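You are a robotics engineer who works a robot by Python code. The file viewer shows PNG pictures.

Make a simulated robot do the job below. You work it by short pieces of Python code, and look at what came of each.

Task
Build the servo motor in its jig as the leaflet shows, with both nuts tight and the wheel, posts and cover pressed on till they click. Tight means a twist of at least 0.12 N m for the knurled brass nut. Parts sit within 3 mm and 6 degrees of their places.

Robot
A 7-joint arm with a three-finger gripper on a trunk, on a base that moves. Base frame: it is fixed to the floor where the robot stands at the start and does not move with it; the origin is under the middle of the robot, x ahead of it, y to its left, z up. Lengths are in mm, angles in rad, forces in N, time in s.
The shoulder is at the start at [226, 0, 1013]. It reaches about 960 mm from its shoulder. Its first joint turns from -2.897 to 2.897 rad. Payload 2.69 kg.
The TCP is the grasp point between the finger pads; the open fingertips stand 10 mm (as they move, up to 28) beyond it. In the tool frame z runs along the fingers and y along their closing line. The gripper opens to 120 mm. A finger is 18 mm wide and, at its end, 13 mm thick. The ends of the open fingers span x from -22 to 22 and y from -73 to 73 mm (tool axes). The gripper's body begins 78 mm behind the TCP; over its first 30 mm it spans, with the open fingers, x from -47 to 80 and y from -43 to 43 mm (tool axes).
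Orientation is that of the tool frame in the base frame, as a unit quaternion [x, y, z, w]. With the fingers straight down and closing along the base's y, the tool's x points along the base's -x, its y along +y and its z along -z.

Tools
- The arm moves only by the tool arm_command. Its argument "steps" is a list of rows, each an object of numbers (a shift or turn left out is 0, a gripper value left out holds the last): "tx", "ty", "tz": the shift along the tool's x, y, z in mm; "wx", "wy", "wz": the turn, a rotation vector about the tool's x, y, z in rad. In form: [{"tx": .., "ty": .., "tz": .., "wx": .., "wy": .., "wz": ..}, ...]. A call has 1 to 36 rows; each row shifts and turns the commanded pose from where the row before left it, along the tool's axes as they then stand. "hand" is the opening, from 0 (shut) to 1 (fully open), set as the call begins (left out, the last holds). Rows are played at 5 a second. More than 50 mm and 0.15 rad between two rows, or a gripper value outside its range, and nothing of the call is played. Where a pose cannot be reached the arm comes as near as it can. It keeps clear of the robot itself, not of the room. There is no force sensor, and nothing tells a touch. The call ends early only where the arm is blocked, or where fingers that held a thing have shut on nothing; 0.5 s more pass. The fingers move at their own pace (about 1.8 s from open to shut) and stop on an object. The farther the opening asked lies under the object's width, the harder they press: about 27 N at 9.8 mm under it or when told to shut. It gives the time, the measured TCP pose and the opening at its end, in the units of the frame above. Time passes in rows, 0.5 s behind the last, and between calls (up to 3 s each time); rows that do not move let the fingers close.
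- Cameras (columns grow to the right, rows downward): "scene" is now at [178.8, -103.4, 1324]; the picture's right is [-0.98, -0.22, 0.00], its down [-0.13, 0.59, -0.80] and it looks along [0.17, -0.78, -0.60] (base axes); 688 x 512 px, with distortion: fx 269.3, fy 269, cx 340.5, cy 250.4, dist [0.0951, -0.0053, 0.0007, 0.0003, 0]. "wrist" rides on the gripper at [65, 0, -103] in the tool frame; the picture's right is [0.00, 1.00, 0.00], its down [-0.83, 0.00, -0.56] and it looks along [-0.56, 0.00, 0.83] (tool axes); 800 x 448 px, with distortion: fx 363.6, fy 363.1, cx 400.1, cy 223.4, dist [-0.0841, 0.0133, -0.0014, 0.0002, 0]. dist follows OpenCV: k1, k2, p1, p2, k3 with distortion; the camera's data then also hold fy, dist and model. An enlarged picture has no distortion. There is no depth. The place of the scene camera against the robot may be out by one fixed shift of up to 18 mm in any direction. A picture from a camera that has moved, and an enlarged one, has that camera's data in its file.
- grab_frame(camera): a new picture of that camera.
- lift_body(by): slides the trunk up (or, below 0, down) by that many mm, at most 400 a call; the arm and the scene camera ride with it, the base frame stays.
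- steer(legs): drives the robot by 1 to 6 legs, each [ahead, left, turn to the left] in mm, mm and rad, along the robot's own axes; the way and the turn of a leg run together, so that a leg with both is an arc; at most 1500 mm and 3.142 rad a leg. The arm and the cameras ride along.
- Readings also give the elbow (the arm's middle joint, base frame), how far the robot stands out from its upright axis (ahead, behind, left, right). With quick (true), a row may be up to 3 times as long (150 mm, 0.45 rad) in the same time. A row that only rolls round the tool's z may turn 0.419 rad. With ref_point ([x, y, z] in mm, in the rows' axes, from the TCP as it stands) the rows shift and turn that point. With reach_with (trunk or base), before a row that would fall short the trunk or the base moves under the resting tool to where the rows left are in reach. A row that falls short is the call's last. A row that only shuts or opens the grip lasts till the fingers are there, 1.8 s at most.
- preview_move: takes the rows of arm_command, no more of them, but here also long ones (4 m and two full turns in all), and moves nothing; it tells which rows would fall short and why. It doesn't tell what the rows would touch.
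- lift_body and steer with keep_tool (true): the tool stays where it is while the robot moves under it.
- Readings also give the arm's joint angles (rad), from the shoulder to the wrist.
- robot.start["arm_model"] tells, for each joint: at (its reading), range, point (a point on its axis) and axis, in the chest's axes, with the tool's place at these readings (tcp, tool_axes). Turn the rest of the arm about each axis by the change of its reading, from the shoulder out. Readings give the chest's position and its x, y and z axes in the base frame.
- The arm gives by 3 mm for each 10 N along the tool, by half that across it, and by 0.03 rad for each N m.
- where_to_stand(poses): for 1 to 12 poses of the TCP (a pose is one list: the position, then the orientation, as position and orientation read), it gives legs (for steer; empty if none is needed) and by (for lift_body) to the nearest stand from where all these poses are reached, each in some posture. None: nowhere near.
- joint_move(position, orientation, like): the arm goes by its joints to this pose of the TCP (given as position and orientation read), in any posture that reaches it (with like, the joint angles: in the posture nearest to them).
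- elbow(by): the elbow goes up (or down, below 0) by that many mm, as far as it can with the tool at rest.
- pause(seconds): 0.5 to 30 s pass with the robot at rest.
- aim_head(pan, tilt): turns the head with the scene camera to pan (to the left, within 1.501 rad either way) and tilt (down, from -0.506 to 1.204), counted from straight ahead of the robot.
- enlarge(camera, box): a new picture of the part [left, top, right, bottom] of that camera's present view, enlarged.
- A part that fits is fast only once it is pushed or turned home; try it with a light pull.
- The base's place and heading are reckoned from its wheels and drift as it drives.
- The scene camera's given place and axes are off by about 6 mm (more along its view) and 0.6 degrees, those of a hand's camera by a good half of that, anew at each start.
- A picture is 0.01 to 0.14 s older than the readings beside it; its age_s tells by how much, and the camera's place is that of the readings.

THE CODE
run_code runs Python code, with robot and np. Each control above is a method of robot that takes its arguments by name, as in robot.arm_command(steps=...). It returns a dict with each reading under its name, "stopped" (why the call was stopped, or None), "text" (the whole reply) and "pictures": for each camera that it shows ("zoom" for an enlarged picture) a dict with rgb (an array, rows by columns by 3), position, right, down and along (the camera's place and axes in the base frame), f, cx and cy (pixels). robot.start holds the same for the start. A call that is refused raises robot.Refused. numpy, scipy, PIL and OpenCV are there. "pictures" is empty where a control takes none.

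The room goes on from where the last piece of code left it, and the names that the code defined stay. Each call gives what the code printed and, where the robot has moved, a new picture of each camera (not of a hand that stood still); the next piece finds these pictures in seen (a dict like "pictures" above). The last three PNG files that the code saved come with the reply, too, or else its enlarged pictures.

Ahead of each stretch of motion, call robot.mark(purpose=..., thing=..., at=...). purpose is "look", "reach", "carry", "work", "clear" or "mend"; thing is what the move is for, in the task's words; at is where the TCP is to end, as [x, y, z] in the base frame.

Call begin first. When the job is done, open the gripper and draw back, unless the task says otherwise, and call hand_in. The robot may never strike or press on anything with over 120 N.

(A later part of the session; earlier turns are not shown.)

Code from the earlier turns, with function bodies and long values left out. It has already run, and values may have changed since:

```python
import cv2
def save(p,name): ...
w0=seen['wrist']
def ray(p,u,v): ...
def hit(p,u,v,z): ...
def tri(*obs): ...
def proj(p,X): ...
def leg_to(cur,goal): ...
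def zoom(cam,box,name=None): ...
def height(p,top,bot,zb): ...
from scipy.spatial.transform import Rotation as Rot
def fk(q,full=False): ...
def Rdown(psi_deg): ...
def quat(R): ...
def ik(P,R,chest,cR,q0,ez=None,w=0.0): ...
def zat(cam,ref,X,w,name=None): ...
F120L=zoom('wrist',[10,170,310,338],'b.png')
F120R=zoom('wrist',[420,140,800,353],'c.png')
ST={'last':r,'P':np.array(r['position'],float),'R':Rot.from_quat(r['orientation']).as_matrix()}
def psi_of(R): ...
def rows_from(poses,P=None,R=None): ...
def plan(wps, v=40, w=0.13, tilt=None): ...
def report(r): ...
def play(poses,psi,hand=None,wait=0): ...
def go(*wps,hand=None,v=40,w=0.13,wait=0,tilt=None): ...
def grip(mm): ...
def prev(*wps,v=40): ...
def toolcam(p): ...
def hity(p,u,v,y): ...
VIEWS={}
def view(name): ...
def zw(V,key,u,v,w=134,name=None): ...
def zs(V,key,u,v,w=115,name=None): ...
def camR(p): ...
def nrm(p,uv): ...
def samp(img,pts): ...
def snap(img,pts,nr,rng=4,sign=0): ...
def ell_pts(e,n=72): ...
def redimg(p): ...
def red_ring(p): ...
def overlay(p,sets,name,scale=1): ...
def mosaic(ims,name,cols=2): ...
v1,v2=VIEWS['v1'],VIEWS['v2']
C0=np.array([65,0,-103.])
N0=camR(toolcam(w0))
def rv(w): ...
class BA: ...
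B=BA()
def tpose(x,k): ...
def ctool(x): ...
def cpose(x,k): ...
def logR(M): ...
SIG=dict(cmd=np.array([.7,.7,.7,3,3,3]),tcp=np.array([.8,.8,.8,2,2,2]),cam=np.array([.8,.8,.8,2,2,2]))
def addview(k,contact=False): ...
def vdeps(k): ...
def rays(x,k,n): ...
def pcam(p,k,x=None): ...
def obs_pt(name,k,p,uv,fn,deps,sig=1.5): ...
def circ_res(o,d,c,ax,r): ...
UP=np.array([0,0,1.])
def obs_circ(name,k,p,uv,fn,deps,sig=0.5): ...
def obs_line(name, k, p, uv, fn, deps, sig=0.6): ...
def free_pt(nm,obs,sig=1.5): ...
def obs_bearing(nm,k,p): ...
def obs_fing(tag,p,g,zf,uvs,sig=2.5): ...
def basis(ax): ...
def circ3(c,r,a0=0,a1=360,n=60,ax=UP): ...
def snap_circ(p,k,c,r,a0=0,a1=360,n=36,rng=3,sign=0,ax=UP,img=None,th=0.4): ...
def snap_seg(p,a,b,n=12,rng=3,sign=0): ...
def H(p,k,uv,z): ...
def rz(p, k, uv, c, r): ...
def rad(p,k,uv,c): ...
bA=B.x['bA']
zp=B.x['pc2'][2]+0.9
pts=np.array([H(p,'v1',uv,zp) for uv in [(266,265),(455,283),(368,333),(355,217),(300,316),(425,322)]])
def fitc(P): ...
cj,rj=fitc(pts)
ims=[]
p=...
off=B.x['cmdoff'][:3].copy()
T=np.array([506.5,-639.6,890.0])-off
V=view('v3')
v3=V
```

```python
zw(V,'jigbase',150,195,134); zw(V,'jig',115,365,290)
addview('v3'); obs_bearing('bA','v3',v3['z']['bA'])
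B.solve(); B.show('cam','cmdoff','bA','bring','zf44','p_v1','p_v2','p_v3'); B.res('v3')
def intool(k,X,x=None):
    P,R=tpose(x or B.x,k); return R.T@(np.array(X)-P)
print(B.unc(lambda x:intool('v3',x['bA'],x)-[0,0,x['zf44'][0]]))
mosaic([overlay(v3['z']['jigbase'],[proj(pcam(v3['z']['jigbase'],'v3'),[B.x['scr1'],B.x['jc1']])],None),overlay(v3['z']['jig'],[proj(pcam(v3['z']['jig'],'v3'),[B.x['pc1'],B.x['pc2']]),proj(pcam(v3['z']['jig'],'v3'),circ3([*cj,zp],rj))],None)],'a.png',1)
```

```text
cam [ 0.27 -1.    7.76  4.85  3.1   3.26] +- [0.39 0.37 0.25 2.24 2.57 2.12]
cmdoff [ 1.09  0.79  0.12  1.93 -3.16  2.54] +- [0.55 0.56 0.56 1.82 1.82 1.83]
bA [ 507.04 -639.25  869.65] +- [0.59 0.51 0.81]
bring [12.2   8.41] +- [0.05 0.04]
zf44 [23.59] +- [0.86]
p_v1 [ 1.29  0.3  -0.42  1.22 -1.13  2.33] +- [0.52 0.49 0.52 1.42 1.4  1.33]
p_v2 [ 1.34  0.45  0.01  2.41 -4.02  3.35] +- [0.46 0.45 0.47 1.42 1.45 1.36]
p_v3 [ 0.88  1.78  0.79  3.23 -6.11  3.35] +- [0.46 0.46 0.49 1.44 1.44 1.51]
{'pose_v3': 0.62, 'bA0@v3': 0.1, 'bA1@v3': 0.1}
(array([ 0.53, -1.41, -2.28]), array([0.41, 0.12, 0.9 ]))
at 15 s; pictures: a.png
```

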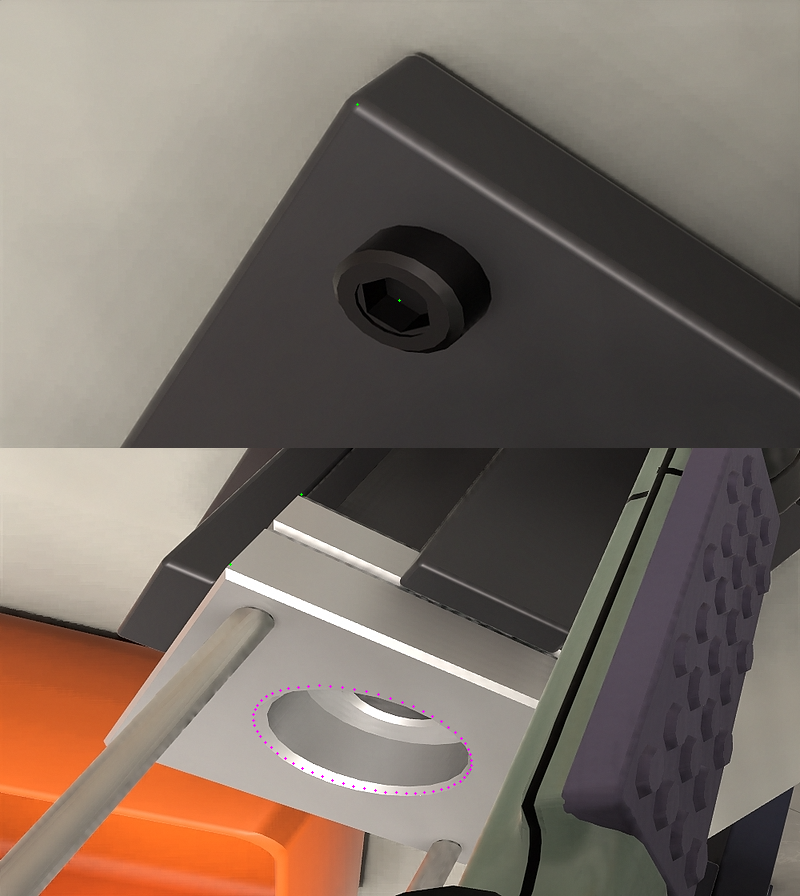

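```python
free_pt('scr1',[('v3',v3['z']['jigbase'],(395,300))],4)
free_pt('pc1',[('v3',v3['z']['jig'],(300,47))],1.5)
free_pt('pc2',[('v3',v3['z']['jig'],(227,118))],1.5)
T=ST['P']+ST['R']@np.array([0.5,-1.3,2.0])
r=go([*T,223])
V=view('v4'); v4=V; zw(V,'bA',400,178,150)
addview('v4'); obs_bearing('bA','v4',v4['z']['bA']); B.solve(); B.show('p_v3','p_v4')
d,sd=B.unc(lambda x:intool('v4',x['bA'],x)-[0,0,x['zf44'][0]]); print(d,sd, intool('v3',B.x['bA'])-[0,0,B.x['zf44'][0]])
if -5.5<d[2]<-3.2:
    r=grip(18)
    V=view('v5'); v5=V; zw(V,'bA',400,178,150); zw(V,'fing',400,185,240,'a.png'); zs(V,'hand',278,330,115,'b.png')
```

```text
t 15.9 cmd [ 505.97 -641.    888.17] 223.0 | meas-cmd [0.43 1.9  1.03] mrad [ 4.06 -4.85  3.09] | grip 44.3 stopped None
   q [-1.552, 1.78, 1.285, 2.379, 1.22, 1.618, -0.099] elbow [771.8, -395.9, 1096.4] chest [429.6, -237.4, 1011.5]
    ["joints allow a turn about the tool's z of: [3.142, -1.047]"]
p_v3 [ 0.73  2.02  0.97  3.5  -6.12  3.59] +- [0.39 0.39 0.41 1.36 1.37 1.27]
p_v4 [ 0.94  1.18  0.6   3.46 -4.67  2.81] +- [0.39 0.39 0.42 1.39 1.39 1.46]
[-0.34  0.62 -4.81] [0.4  0.12 0.87] [ 0.62 -1.41 -2.44]
t 16.9 cmd [ 505.97 -641.    888.17] 223.0 | meas-cmd [0.43 1.9  1.03] mrad [ 3.33 -2.99  3.09] | grip 26.9 stopped None
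   q [-1.552, 1.78, 1.285, 2.379, 1.22, 1.618, -0.099] elbow [771.8, -395.9, 1096.4] chest [429.6, -237.3, 1011.5]
    ["joints allow a turn about the tool's z of: [3.142, -1.047]"]
at 17 s; pictures: scene, wrist, a.png, b.png
```

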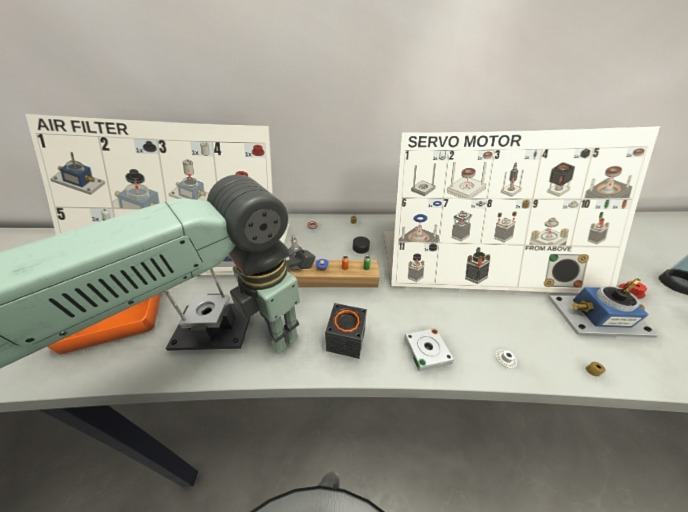

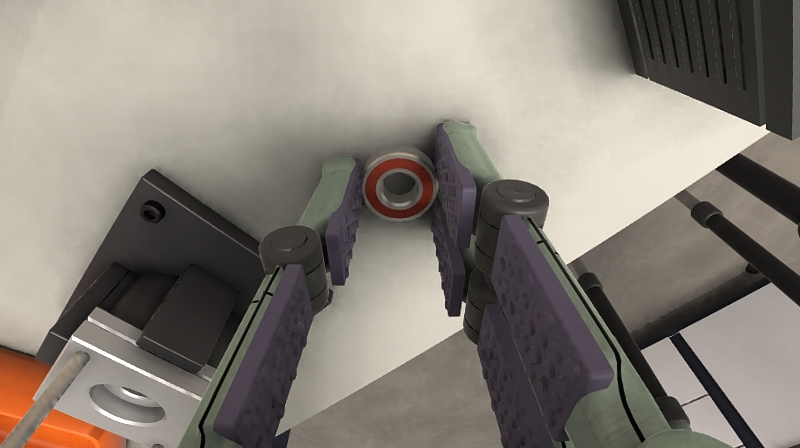

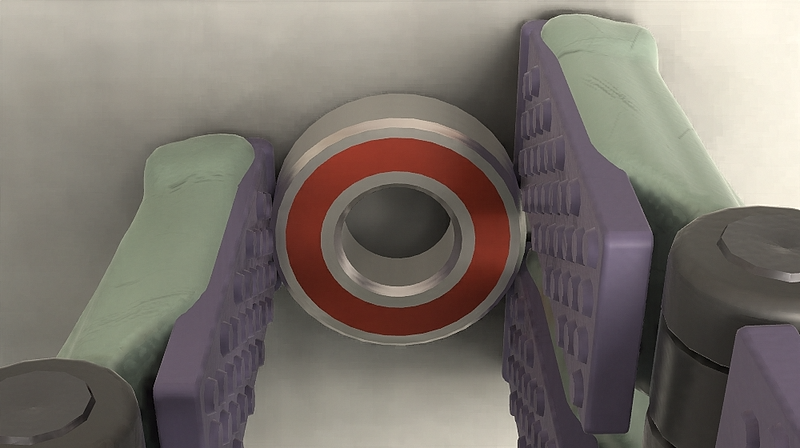

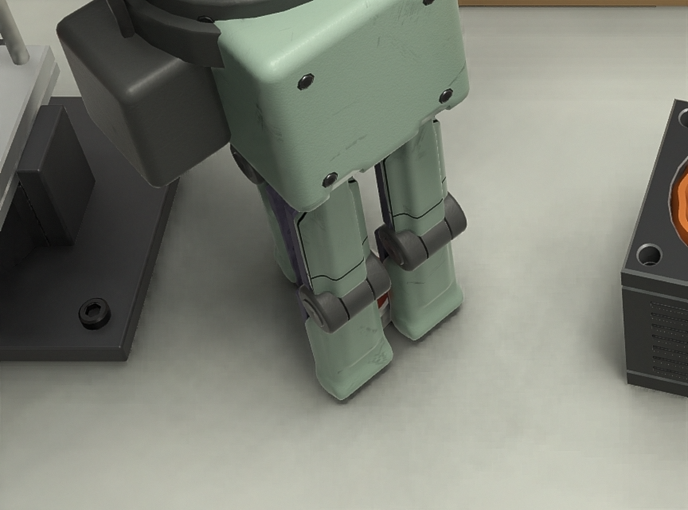

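```python
B.solve(); B.show('pc1','pc2')
zp=B.x['pc2'][2]+0.9
p=v1['z']['jig']; pts=np.array([H(p,'v1',uv,zp) for uv in [(266,265),(455,283),(368,333),(355,217),(300,316),(425,322)]]); cj,rj=fitc(pts); print(cj,rj,zp)
robot.mark(purpose="carry", thing="first bearing", at=[float(cj[0]),float(cj[1]),939])
T=np.r_[cj,962]-[1.0,1.0,0.3]
r=go([508,-639,925,223],[555,-615,968,223],[597,-637,970,223],[*T,223],v=30,wait=1)
V=view('v6'); v6=V; V['s']=robot.grab_frame(camera='scene')['pictures']['scene']
zw(V,'bA',400,178,150); zw(V,'jig',400,140,400,'a.png'); zw(V,'pocket',400,150,220,'b.png'); zs(V,'hand',205,300,115,'c.png')
```

```text
pc1 [ 598.58 -696.99  902.3 ] +- [1.09 0.57 0.88]
pc2 [ 598.8  -697.13  914.65] +- [1.04 0.56 0.78]
[ 629.06 -669.18] 15.412577396711397 915.5549965430282
t 18.2 cmd [ 628.06 -670.18  961.7 ] 223.0 | meas-cmd [-70.96  54.58   9.7 ] mrad [ 0.73 -1.86  3.09] | grip 18.3 stopped stopped in row 5: the held thing left the tool; the commanded pose is now the measured one
   q [-1.724, 1.85, 1.079, 2.281, 1.033, 1.74, 0.093] elbow [767.1, -331.6, 1127.8] chest [429.5, -237.5, 1012.0]
    ["joints allow a turn about the tool's z of: [2.967, -0.349]", 'stopped in row 5: the held thing left the tool; the commanded pose is now the measured one']
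at 18 s; pictures: scene, wrist, a.png, b.png, c.png
```

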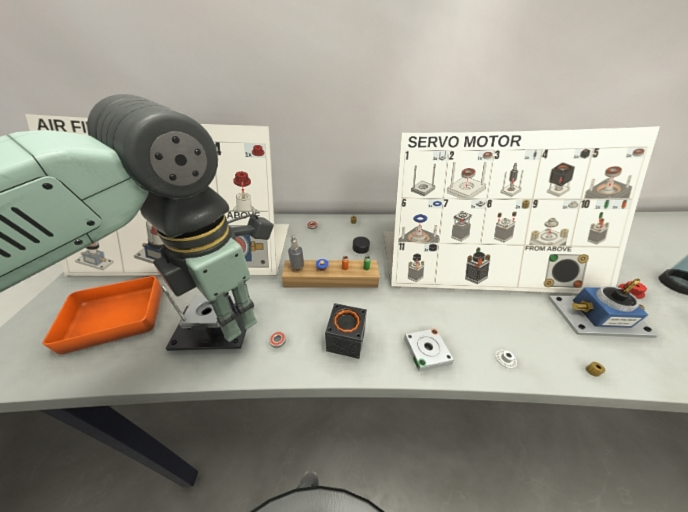

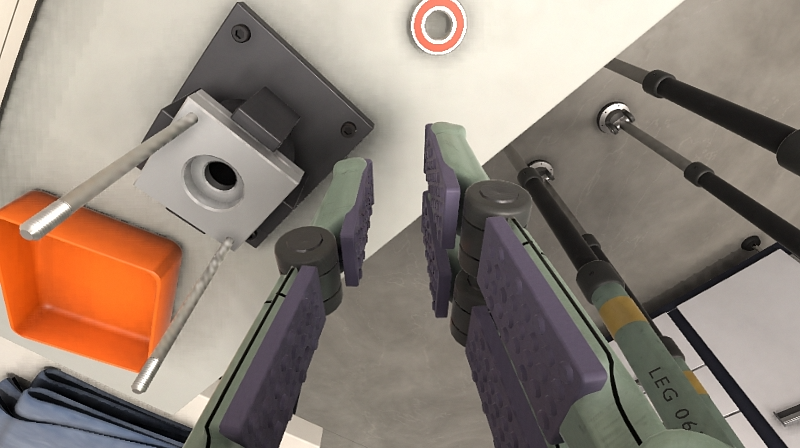

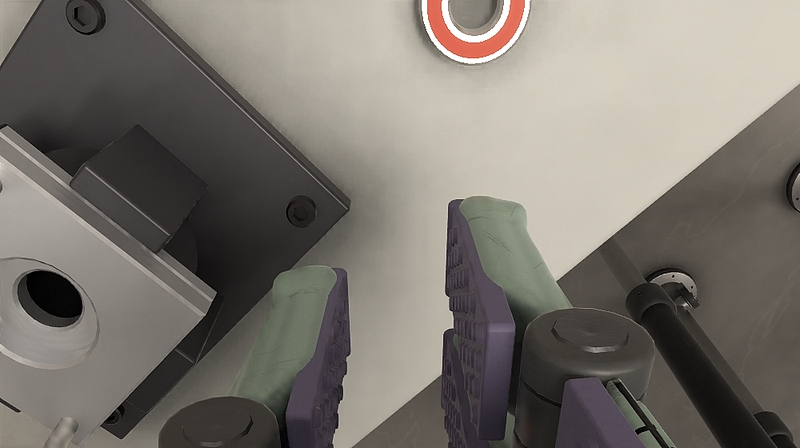

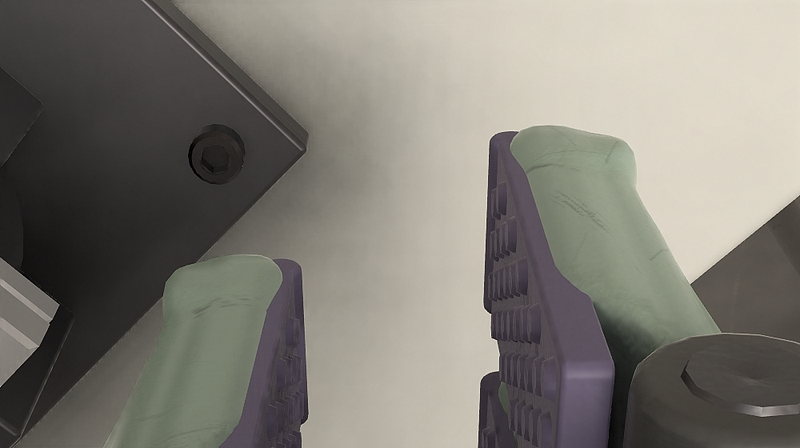

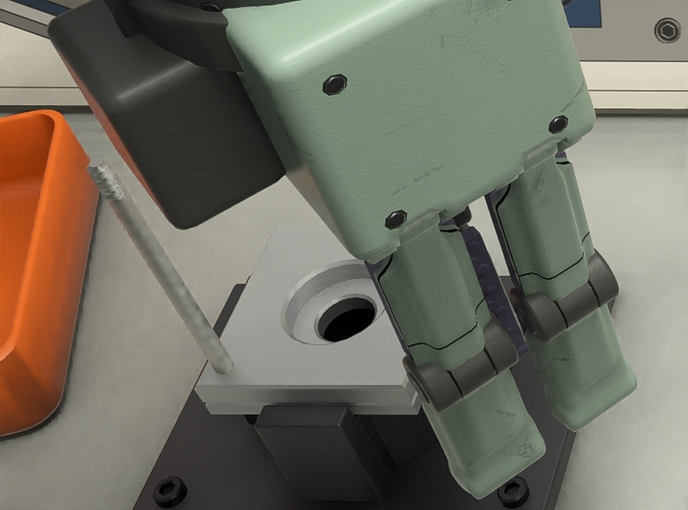

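```python
def resync(r):
    ST['P']=np.array(r['position'],float); ST['R']=Rot.from_quat(r['orientation']).as_matrix(); p=psi_of(ST['R']); ST['psi']=p+360*round((ST['psi']-p)/360)
resync(r); v6['Pc']=ST['P'].copy(); v6['Rc']=ST['R'].copy()
V=v6
zw(V,'bA',437,30,134); zw(V,'jig',217,165,300,'a.png'); zw(V,'jigbase',240,35,134); zw(V,'rodF',45,222,134); zw(V,'rodN',148,375,134); zw(V,'fing',400,200,330)
addview('v6',contact=True)
q=pcam(v6['z']['jigbase'],'v6'); 
mosaic([overlay(v6['z']['jigbase'],[proj(q,[B.x['scr1'],B.x['jc1']])],None),v6['z']['bA'],v6['z']['rodF'],v6['z']['rodN']],'b.png')
def tiltax(t): 
    a=np.array([t[0]/1000,t[1]/1000,1.]); return a/np.linalg.norm(a)
def held_bearing(nm,p):
    B.par(nm,[0,0,19,0,0],keep=False)
    for i,q in enumerate(red_ring(p)): obs_circ(f'{nm}{i}',None,p,q,lambda x,i=i:(x[nm][:3],tiltax(x[nm][3:]),x['bring'][i]),[nm,'bring'],0.4)
    B.solve([nm]); B.show(nm)
held_bearing('h4',v4['z']['bA']); held_bearing('h5',v5['z']['bA'])
a=v5['z']['fing']['rgb']; save(cv2.resize(a[0:448,130:680],None,fx=2.2,fy=2.2,interpolation=cv2.INTER_CUBIC),'c.png')
```

```text
h4 [-0.31  0.62 18.66  7.98  1.34] +- [0.07 0.01 0.13 3.55 3.55]
h5 [-0.32  0.41 18.74  7.93  0.35] +- [0.08 0.01 0.15 4.01 3.79]
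at 18 s; pictures: a.png, b.png, c.png
```

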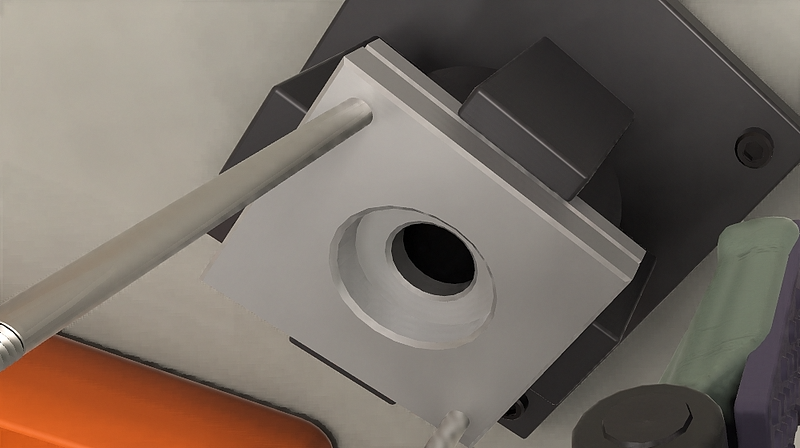

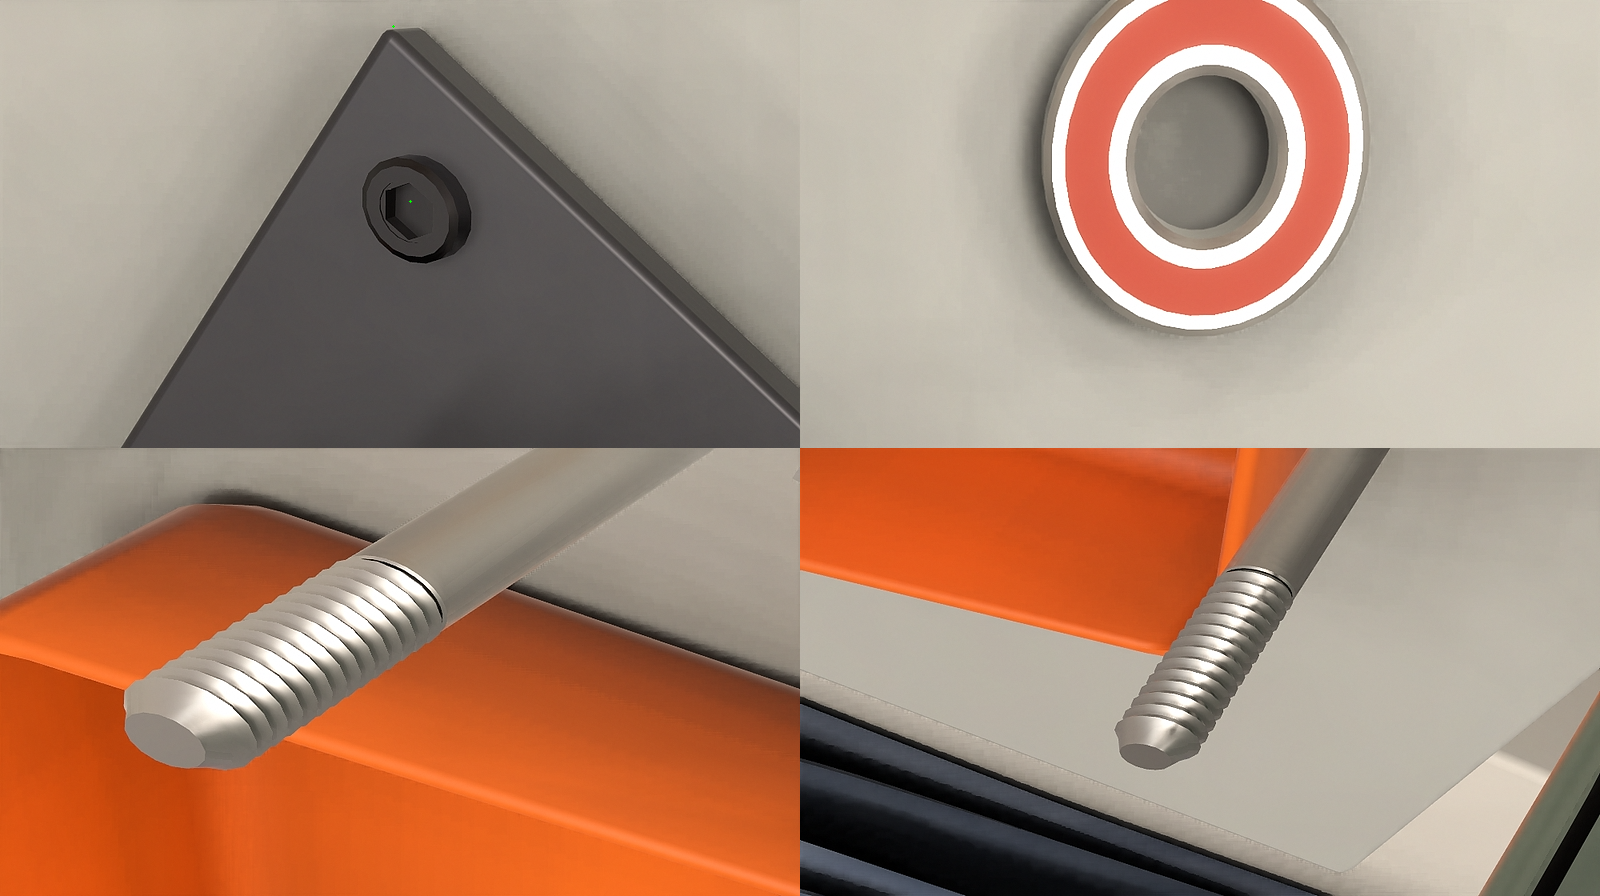

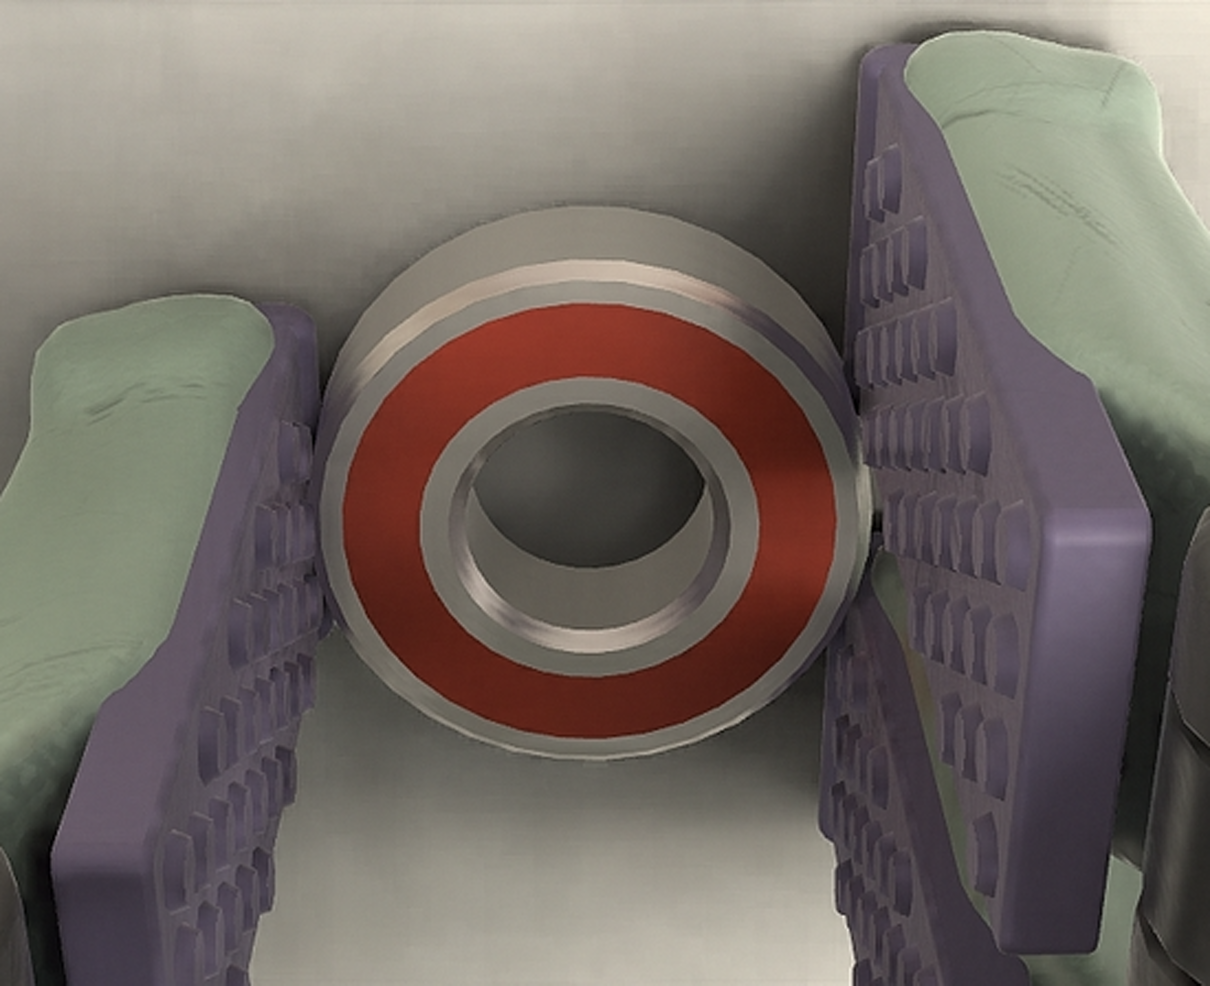

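```python
with np.printoptions(precision=4):
    print('44',nrm(v2['z']['fing'],[(247,131),(552,46),(164,305),(641,200),(192,428),(618,338)])[:,:2].T)
    print('27',nrm(v5['z']['fing'],[(274,143),(521,24),(202.7,384),(604,232),(584,430)])[:,:2].T)
    print('18',nrm(v6['z']['pocket'],[(302,264),(490,135),(561,362)])[:,:2].T)
save(v6['z']['fing'],'a.png')
free_pt('scr1',[('v6',v6['z']['jigbase'],(406,211))],3)
free_pt('pc1',[('v6',v6['z']['jig'],(378.5,38.5))],1.5)
free_pt('pc2',[('v6',v6['z']['jig'],(344.5,55))],1.5)
free_pt('pc3',[('v1',v1['z']['jig'],(577,124)),('v6',v6['z']['jig'],(644,251.5))],1.5)
free_pt('pc4',[('v1',v1['z']['jig'],(570,189)),('v6',v6['z']['jig'],(633.5,278))],1.5)
free_pt('scr2',[('v1',v1['z']['jigbase'],(620,222)),('v6',v6['z']['pocket'],(213,157))],2)
B.solve()
p=v6['z']['bA']; c=H(p,'v6',(407,157),B.x['bA'][2]); B.par('bA2',c,keep=False)
for i,sg in enumerate((-1,1)):
    q=snap_circ(p,'v6',c,B.x['bring'][i],rng=8,sign=sg,img=redimg(p)); obs_circ(f'bA2{i}@v6','v6',p,q,lambda x,i=i:(x['bA2'],UP,x['bring'][i]),['bA2','bring'],0.4)
B.add('bAz',['bA','bA2'],lambda x:[(x['bA'][2]-x['bA2'][2])/0.03])
B.solve(); B.show('cam','bA','bA2','bring','zf44','zf120','fy','fa','pc1','pc2','pc3','pc4','p_v6'); B.res('v6')
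```

```text
44 [[-0.1783  0.1765 -0.2749  0.28   -0.2423  0.2532]
 [-0.1741 -0.273   0.0283 -0.0939  0.1713  0.0667]]
27 [[-0.1059  0.1011 -0.1657  0.1706  0.1539]
 [-0.1752 -0.275   0.0267 -0.1007  0.0653]]
18 [[-0.0764  0.0696  0.1248]
 [-0.1742 -0.2745 -0.0981]]
cam [ 0.16 -1.05  7.72  3.85  3.83  3.2 ] +- [0.34 0.35 0.23 1.8  2.22 2.01]
bA [ 506.91 -638.92  870.18] +- [0.48 0.42 0.62]
bA2 [ 510.03 -632.97  870.18] +- [0.53 0.46 0.62]
bring [12.2   8.41] +- [0.04 0.03]
zf44 [23.45] +- [0.84]
zf120 [6.2] +- [0.58]
fy [0.17] +- [0.24]
fa [9.02] +- [0.13]
pc1 [ 599.1  -696.93  902.32] +- [0.85 0.53 0.75]
pc2 [ 598.82 -696.98  915.01] +- [0.83 0.52 0.68]
pc3 [ 601.87 -638.77  901.94] +- [1.04 0.54 1.03]
pc4 [ 600.35 -638.73  915.57] +- [1.02 0.54 0.97]
p_v6 [ 0.01 -0.47 -1.09  1.73 -0.21 -0.8 ] +- [0.46 0.4  0.42 1.45 1.46 1.51]
{'pose_v6': 0.51, 'scr1@v6': 0.25, 'pc1@v6': 0.22, 'pc2@v6': 0.48, 'pc3@v6': 0.15, 'pc4@v6': 0.03, 'scr2@v6': 0.15, 'bA20@v6': 0.27, 'bA21@v6': 0.37}
at 18 s; pictures: a.png
```

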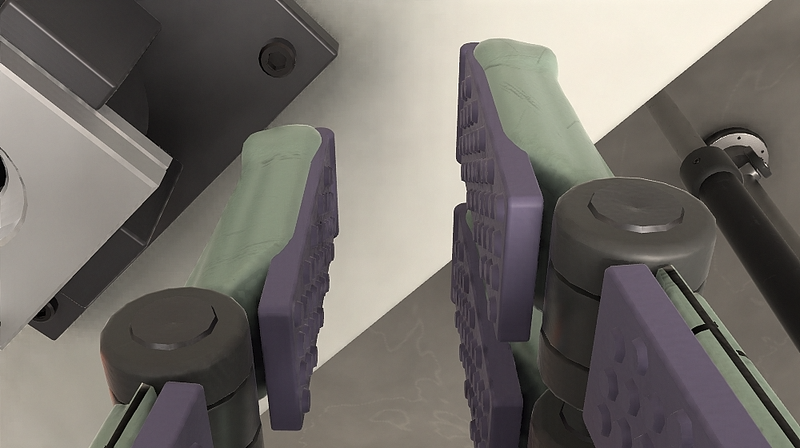

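```python
EP={'n':'cmdoff'}
def new_epoch():
    EP['n']='cmdoff%d'%len(B.x); B.par(EP['n'],np.zeros(6),[1.5,1.5,1.5,4,4,4])
def addview(k,contact=False):
    Vw=VIEWS[k]; B.par('p_'+k,np.zeros(6)); Cr=camR(Vw['w']); Cp=np.array(Vw['w']['position']); ep=EP['n']
    def f(x):
        P,R=tpose(x,k); o=x['camrd']
        return np.r_[(x['p_'+k]-x[ep])/SIG['cmd']/(20 if contact else 1), np.r_[P-Vw['P'],logR(R@Vw['R'].T)]/SIG['tcp'], np.r_[P+R@(C0+o[:3])-Cp,logR(R@rv(o[3:])@N0@Cr.T)]/SIG['cam']]
    B.add('pose_'+k,['p_'+k,ep,'camrd'],f)
new_epoch()
bA2=B.x['bA2']; ZT=bA2[2]-8
robot.mark(purpose="mend", thing="first bearing", at=[float(bA2[0]),float(bA2[1]),887])
TILT=np.array([-0.002,0.003,0])
T=np.r_[bA2[:2],ZT+23.5+5]-np.array([0,0.3,-0.3])
r=go([520,-630,940,223],[T[0],T[1],T[2]+18,223],[*T,223],hand=40/120,v=28,wait=1)
V=view('v7'); v7=V; zw(V,'bA',400,178,150)
addview('v7'); obs_bearing('bA2','v7',v7['z']['bA']); B.solve(); B.show('p_v7')
d,sd=B.unc(lambda x:intool('v7',x['bA2'],x)-[0,0,x['zf44'][0]]); print(d,sd)
```

```text
t 19.8 cmd [ 510.03 -633.27  890.98] 223.0 | meas-cmd [ 0.17 -0.33 -2.48] mrad [0.54 0.72 1.23] | grip 39.6 stopped None
   q [-1.597, 1.824, 1.293, 2.396, 1.197, 1.564, -0.07] elbow [769.0, -382.0, 1112.7] chest [429.6, -237.3, 1011.9]
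    ["joints allow a turn about the tool's z of: [3.142, -0.698]"]
p_v7 [ 0.56 -0.16 -1.65 -0.65 -0.11  2.31] +- [0.37 0.34 0.34 1.37 1.36 1.45]
[ 0.18  0.8  -4.31] [0.39 0.12 0.85]
at 20 s; pictures: scene, wrist, 096_zoom.png
```

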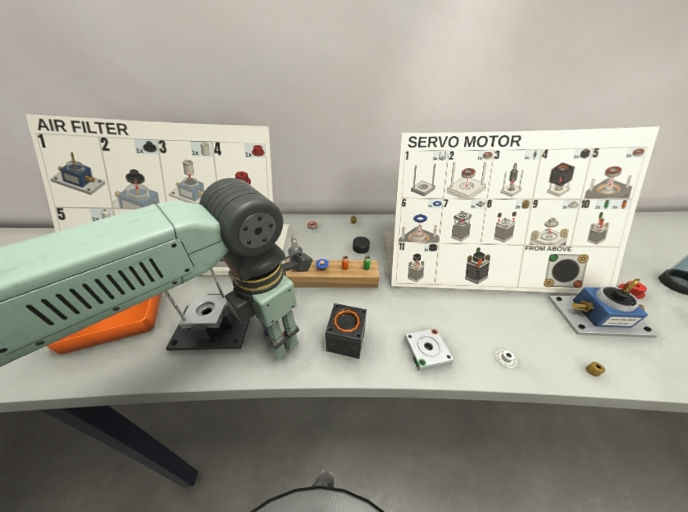

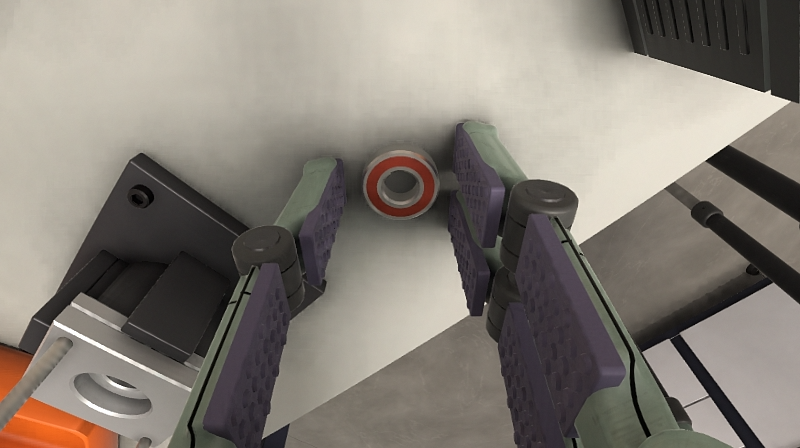

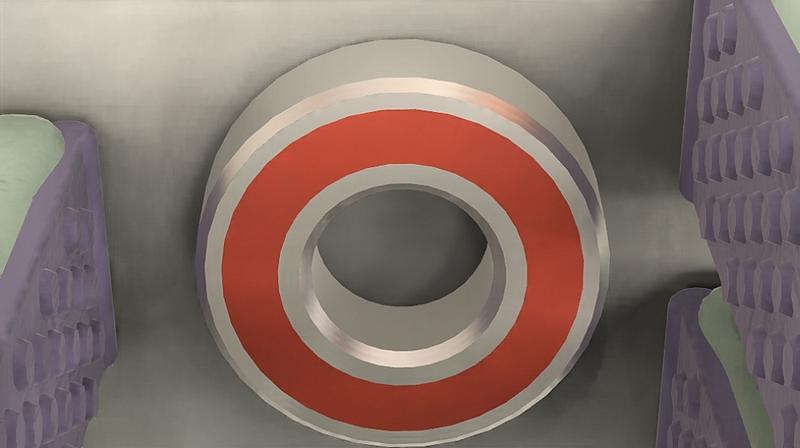

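```python
T=ST['P']+ST['R']@np.array([0.1,0.3,2.6])
r=go([*T,223])
V=view('v8'); v8=V; zw(V,'bA',400,178,150); held_bearing('h8',v8['z']['bA'])
r=grip(21)
V=view('v9'); v9=V; zw(V,'bA',400,178,150); held_bearing('h9',v9['z']['bA']); zw(V,'fing',400,185,240,'a.png'); zs(V,'hand',278,330,115,'b.png')
```

```text
t 20.2 cmd [ 509.75 -633.13  888.38] 223.0 | meas-cmd [ 0.25 -0.57 -0.28] mrad [ 1.27 -1.14  1.23] | grip 39.6 stopped None
   q [-1.595, 1.824, 1.295, 2.396, 1.199, 1.564, -0.07] elbow [772.3, -381.5, 1110.9] chest [429.6, -237.1, 1012.1]
    ["joints allow a turn about the tool's z of: [3.142, -0.873]"]
h8 [ 0.04  0.82 18.58 -1.23  0.7 ] +- [0.07 0.01 0.13 3.62 3.62]
t 21.2 cmd [ 509.75 -633.13  888.38] 223.0 | meas-cmd [ 0.35 -0.47 -0.68] mrad [ 4.6  -4.13  1.23] | grip 26.7 stopped None
   q [-1.592, 1.826, 1.295, 2.396, 1.197, 1.564, -0.073] elbow [769.6, -381.7, 1113.2] chest [429.5, -237.1, 1012.0]
    ["joints allow a turn about the tool's z of: [3.142, -0.873]"]
h9 [-0.41  0.48 18.48  1.83 -1.81] +- [0.08 0.01 0.14 4.07 3.82]
at 21 s; pictures: scene, wrist, a.png, b.png
```

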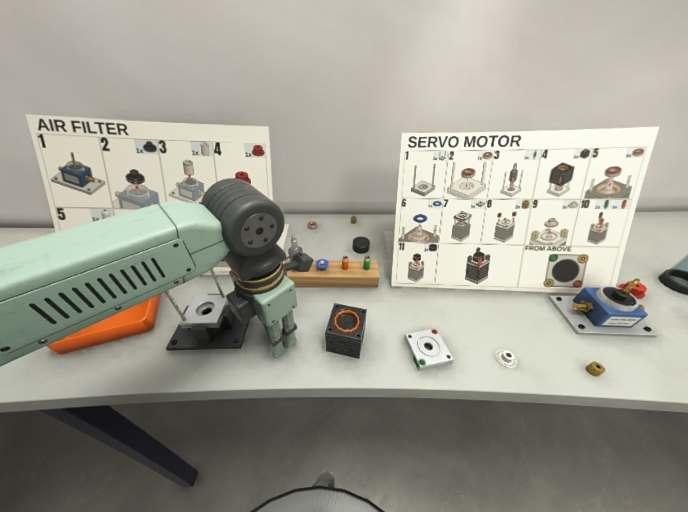

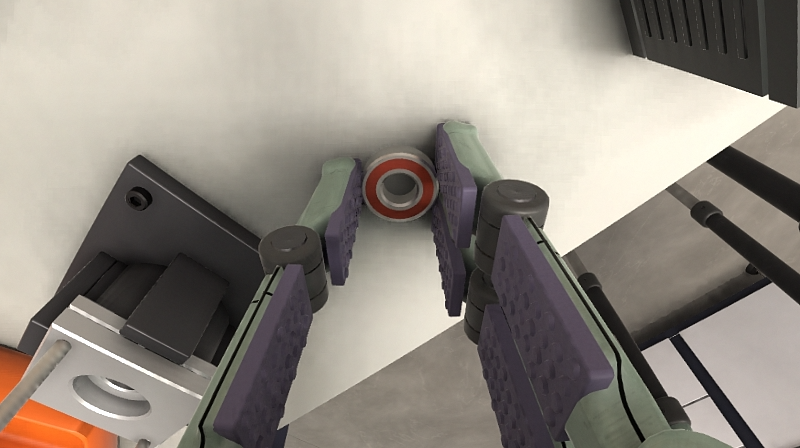

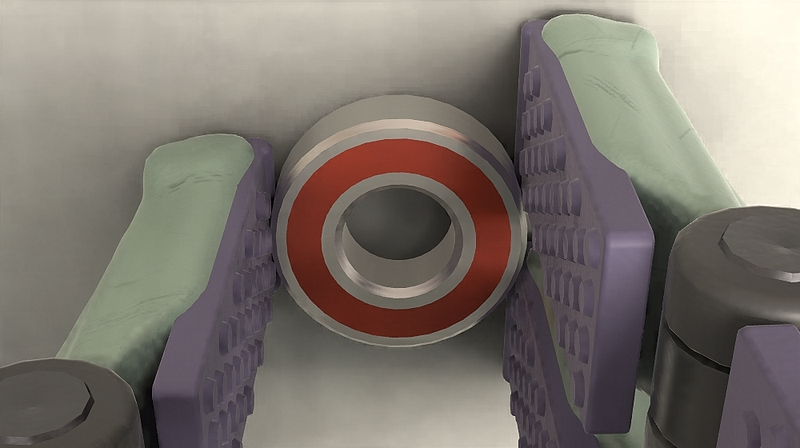

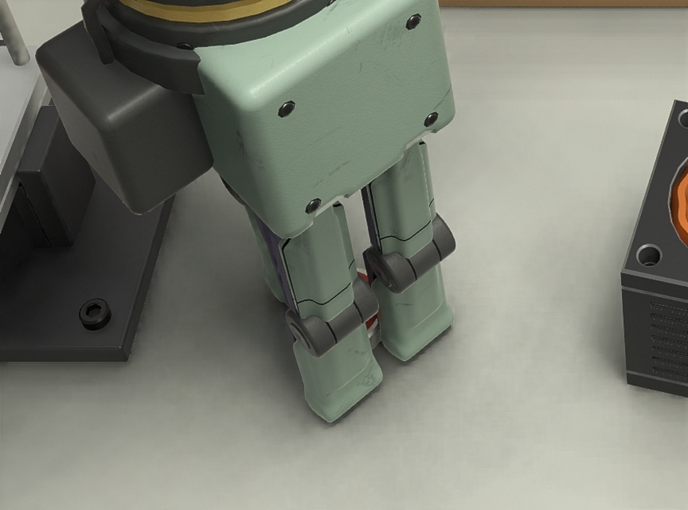

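```python
def hitx(p,u,v,x):
    o,d=ray(p,u,v); return o+d*(x-o[0])/d[0]
q=pcam(F120L,None); print([hitx(q,*uv,9) for uv in [(557,47),(530,42),(500,42),(455,54),(440,75)]])
q=pcam(v9['z']['fing'],None); print([hitx(q,*uv,22) for uv in [(524,20),(570,14),(645,28),(658,50)]])
robot.mark(purpose="carry", thing="first bearing", at=[float(cj[0]),float(cj[1]),942])
r=go([*(ST['P']+[0,0,7]),223],v=3)
V=view('v10'); zw(V,'bA',400,178,150); held_bearing('h10',V['z']['bA']); zw(V,'fing',400,185,240,'a.png'); zs(V,'hand',278,330,115,'b.png')
```

```text
[array([  9.  , -60.48,   6.37]), array([  9.  , -64.8 ,   7.87]), array([  9.  , -68.89,   7.89]), array([  9.  , -73.12,   4.43]), array([  9.  , -71.94,  -1.27])]
[array([22.  , 13.46, 25.  ]), array([22.  , 18.43, 26.91]), array([22.  , 25.46, 22.42]), array([22.  , 25.58, 15.94])]
t 22.2 cmd [ 509.75 -633.13  895.38] 223.0 | meas-cmd [-0.45  1.03  0.12] mrad [ 4.6  -4.13  1.23] | grip 26.7 stopped None
   q [-1.593, 1.831, 1.279, 2.389, 1.183, 1.573, -0.072] elbow [768.1, -383.0, 1116.0] chest [429.6, -237.3, 1011.9]
    ["joints allow a turn about the tool's z of: [3.142, -0.698]"]
h10 [-0.42  0.48 18.51  1.25 -1.45] +- [0.08 0.01 0.14 4.08 3.82]
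at 22 s; pictures: scene, wrist, a.png, b.png
```

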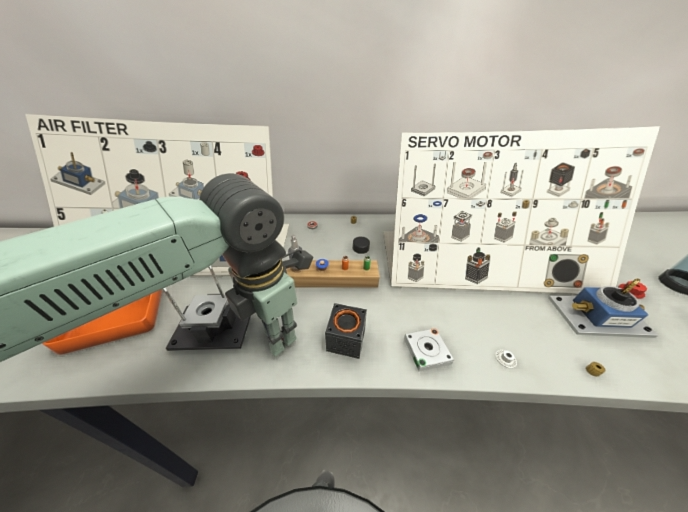

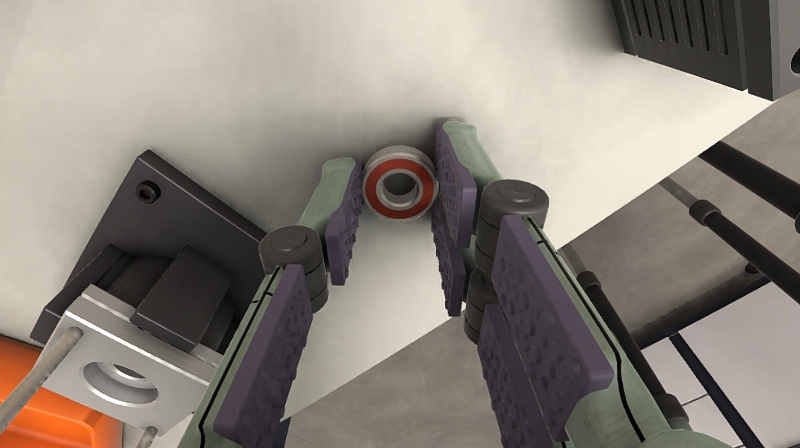

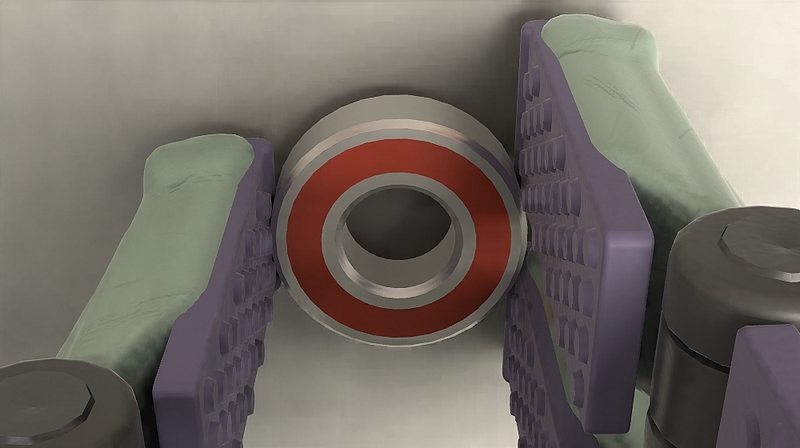

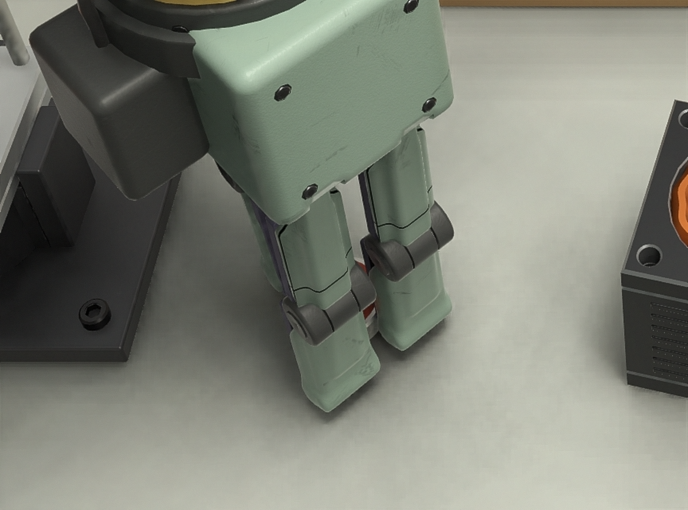

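```python
zp=(B.x['pc2'][2]+B.x['pc4'][2])/2+0.8
p=v6['z']['jig']; pts=np.array([H(p,'v6',uv,zp) for uv in [(329,258),(390,205),(440,349),(360,316),(496,300)]]); cj6,rj6=fitc(pts); print(cj6,rj6,zp)
T=np.r_[cj6,958]-[0.5,0.2,-1.0]
r=go([513,-630,925,223],[552,-615,957,223],[597,-637,960,223],[*T,223],v=17,wait=1)
V=view('v11'); v11=V; V['s']=robot.grab_frame(camera='scene')['pictures']['scene']
zw(V,'bA',400,178,150); zw(V,'jig',400,140,400,'a.png'); zw(V,'pocket',400,150,220,'b.png'); zs(V,'hand',205,300,115,'c.png')
held_bearing('h11',V['z']['bA'])
```

```text
[ 628.42 -668.94] 15.14844319139716 916.1941810904289
t 25.1 cmd [ 627.92 -669.14  959.  ] 223.0 | meas-cmd [-0.92 -0.56 -2.4 ] mrad [ 4.6  -4.13  1.23] | grip 26.7 stopped None
   q [-1.682, 1.805, 1.203, 2.068, 1.183, 1.77, 0.297] elbow [770.8, -347.5, 1106.4] chest [429.5, -237.3, 1011.9]
    ["joints allow a turn about the tool's z of: [2.793, -0.873]"]
h11 [   8.04   -1.64   -0.04  340.7  -280.32] +- [0.09 0.02 0.15 4.32 4.88]
at 25 s; pictures: scene, wrist, a.png, b.png, c.png
```

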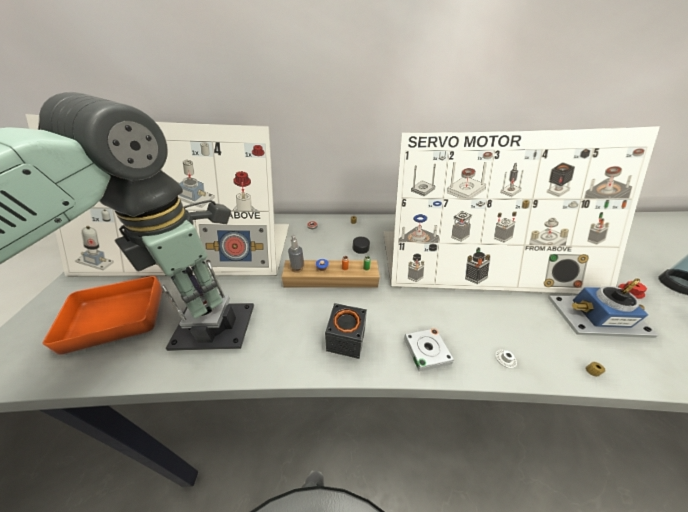

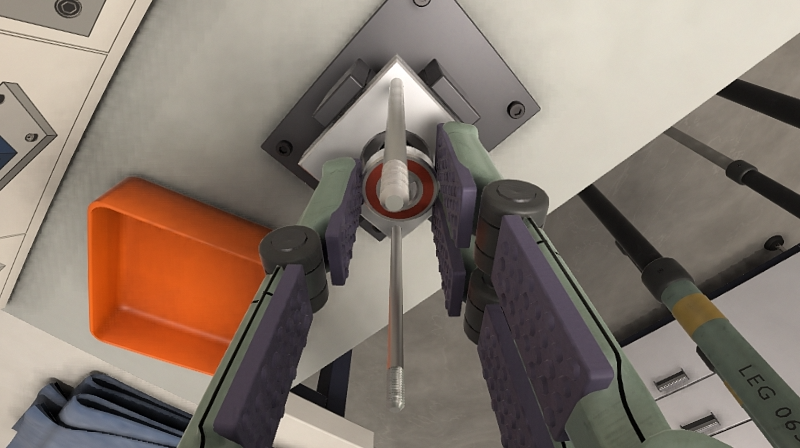

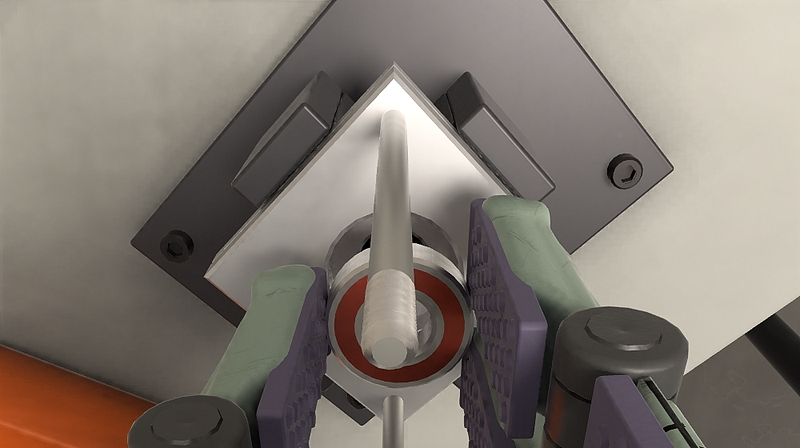

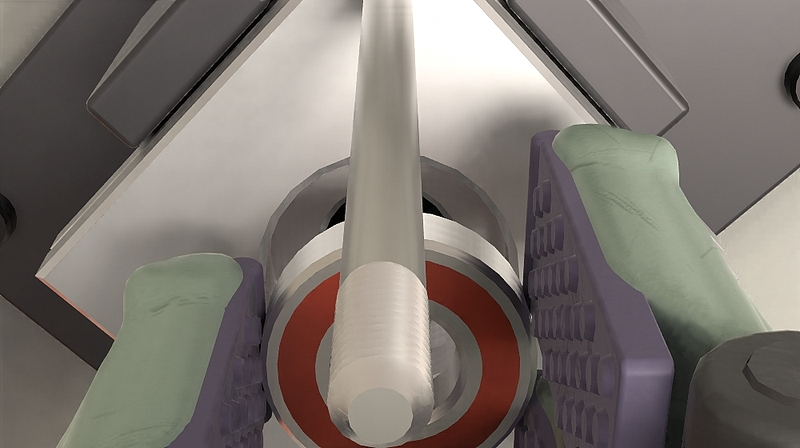

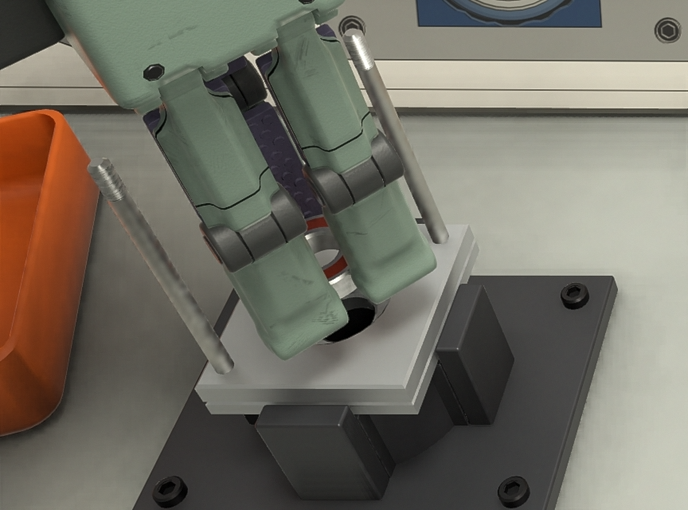

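```python
for n in list(B.obs):
    if n.startswith('h') and n[1].isdigit(): del B.obs[n]
hB=B.x['h10'].copy()
for n in ['h4','h5','h8','h9','h10','h11']: B.x.pop(n,None)
zw(V,'rodN',397,390,134); zw(V,'scr2',515,110,134); zw(V,'corner',400,45,160); zw(V,'rodN2',397,300,300)
addview('v11')
free_pt('scr2',[('v11',v11['z']['jig'],(626,174))],1.0)
free_pt('pc1',[('v11',v11['z']['jig'],(394,61.5))],1.0)
B.par('jig',[628.5,-669,916,-2.0]); B.par('rodo',[33.3]); B.par('rodr',[2.5]); B.par('rodh',[88]); B.par('rim',[15.2])
def rodp(x,s,h=0):
    a=np.radians(45+x['jig'][3]); return x['jig'][:3]+np.array([s*x['rodo'][0]*np.cos(a),s*x['rodo'][0]*np.sin(a),h])
JD=['jig','rodo','rodr','rodh','rim']
def obs_tip(k,p,uv,s,sig=1.5): obs_pt(f'tip{s}@{k}',k,p,uv,lambda x:rodp(x,s,x['rodh'][0]),JD,sig)
obs_tip('v6',v6['z']['rodF'],(165,292),-1); obs_tip('v6',v6['z']['rodN'],(345,308),1); obs_tip('v11',v11['z']['pocket'],(380,416),-1)
def obs_rim(k,p,uv,sig=1.0): obs_circ(f'rim@{k}',k,p,uv,lambda x:(x['jig'][:3],UP,x['rim'][0]),JD,sig)
obs_rim('v1',v1['z']['jig'],[(266,265),(455,283),(368,333),(355,217),(300,316),(425,322)])
obs_rim('v6',v6['z']['jig'],[(329,258),(390,205),(440,349),(360,316),(496,300)])
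obs_rim('v11',v11['z']['pocket'],[(261,250),(281,205),(320,170),(345,158),(430,158),(470,179),(503,214),(517,250)])
def obs_rod(k,p,uv,s,sig=0.8): obs_line(f'rod{s}@{k}',k,p,uv,lambda x:(rodp(x,s),UP,x['rodr'][0]),JD,sig)
p=v11['z']['pocket']; obs_rod('v11',p,np.r_[snap_seg(p,(362,20),(344,230)),snap_seg(p,(421,165),(425,258))],-1)
p=v6['z']['jig']; obs_rod('v6',p,np.r_[snap_seg(p,(20,295),(290,132)),snap_seg(p,(60,331),(236,207))],-1)
B.solve(); B.show(*JD,'cam','fs','p_v11'); B.res('v11'); B.res('v6')
def draw_jig(p,k,name=None):
    x=B.x; q=pcam(p,k); S=[proj(q,circ3(x['jig'][:3],x['rim'][0]))]
    for s in (-1,1):
        o=cpose(x,k)[0]; c=rodp(x,s); d=c-o; d[2]=0; d/=np.linalg.norm(d); m=np.cross(UP,d)*x['rodr'][0]
        S.append(proj(q,np.array([c+sg*m+[0,0,h] for sg in (-1,1) for h in np.linspace(0,86,30)]+[rodp(x,s,x['rodh'][0])])))
    S.append(proj(q,[x[n] for n in ('scr1','scr2','pc1','pc2','pc3','pc4')]))
    return overlay(p,S,name)
mosaic([draw_jig(v11['z'][n],'v11') for n in ('pocket','rodN','scr2','corner')],'a.png')
mosaic([draw_jig(VIEWS[k]['z']['jig'],k) for k in ('v1','v2','v3','v6')],'b.png')
```

```text
jig [ 628.65 -669.17  915.36   -2.13] +- [0.61 0.45 0.58 0.19]
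rodo [32.31] +- [0.16]
rodr [2.42] +- [0.03]
rodh [86.44] +- [0.31]
rim [15.21] +- [0.07]
cam [ 0.38 -1.07  7.71  5.01  2.33  3.38] +- [0.26 0.32 0.21 1.31 1.63 1.76]
fs [1.71] +- [1.91]
p_v11 [-0.49 -0.43 -1.28  1.87 -3.14  1.68] +- [0.44 0.38 0.44 1.19 1.23 1.35]
{'pose_v11': 0.63, 'scr2@v11': 0.48, 'pc1@v11': 0.08, 'tip-1@v11': 0.18, 'rim@v11': 0.53, 'rod-1@v11': 0.15}
{'pose_v6': 0.68, 'scr1@v6': 0.3, 'pc1@v6': 0.41, 'pc2@v6': 0.33, 'pc3@v6': 0.13, 'pc4@v6': 0.05, 'scr2@v6': 0.44, 'bA20@v6': 0.25, 'bA21@v6': 0.4, 'tip-1@v6': 0.37, 'tip1@v6': 0.37, 'rim@v6': 0.71, 'rod-1@v6': 0.61}
at 25 s; pictures: a.png, b.png
```

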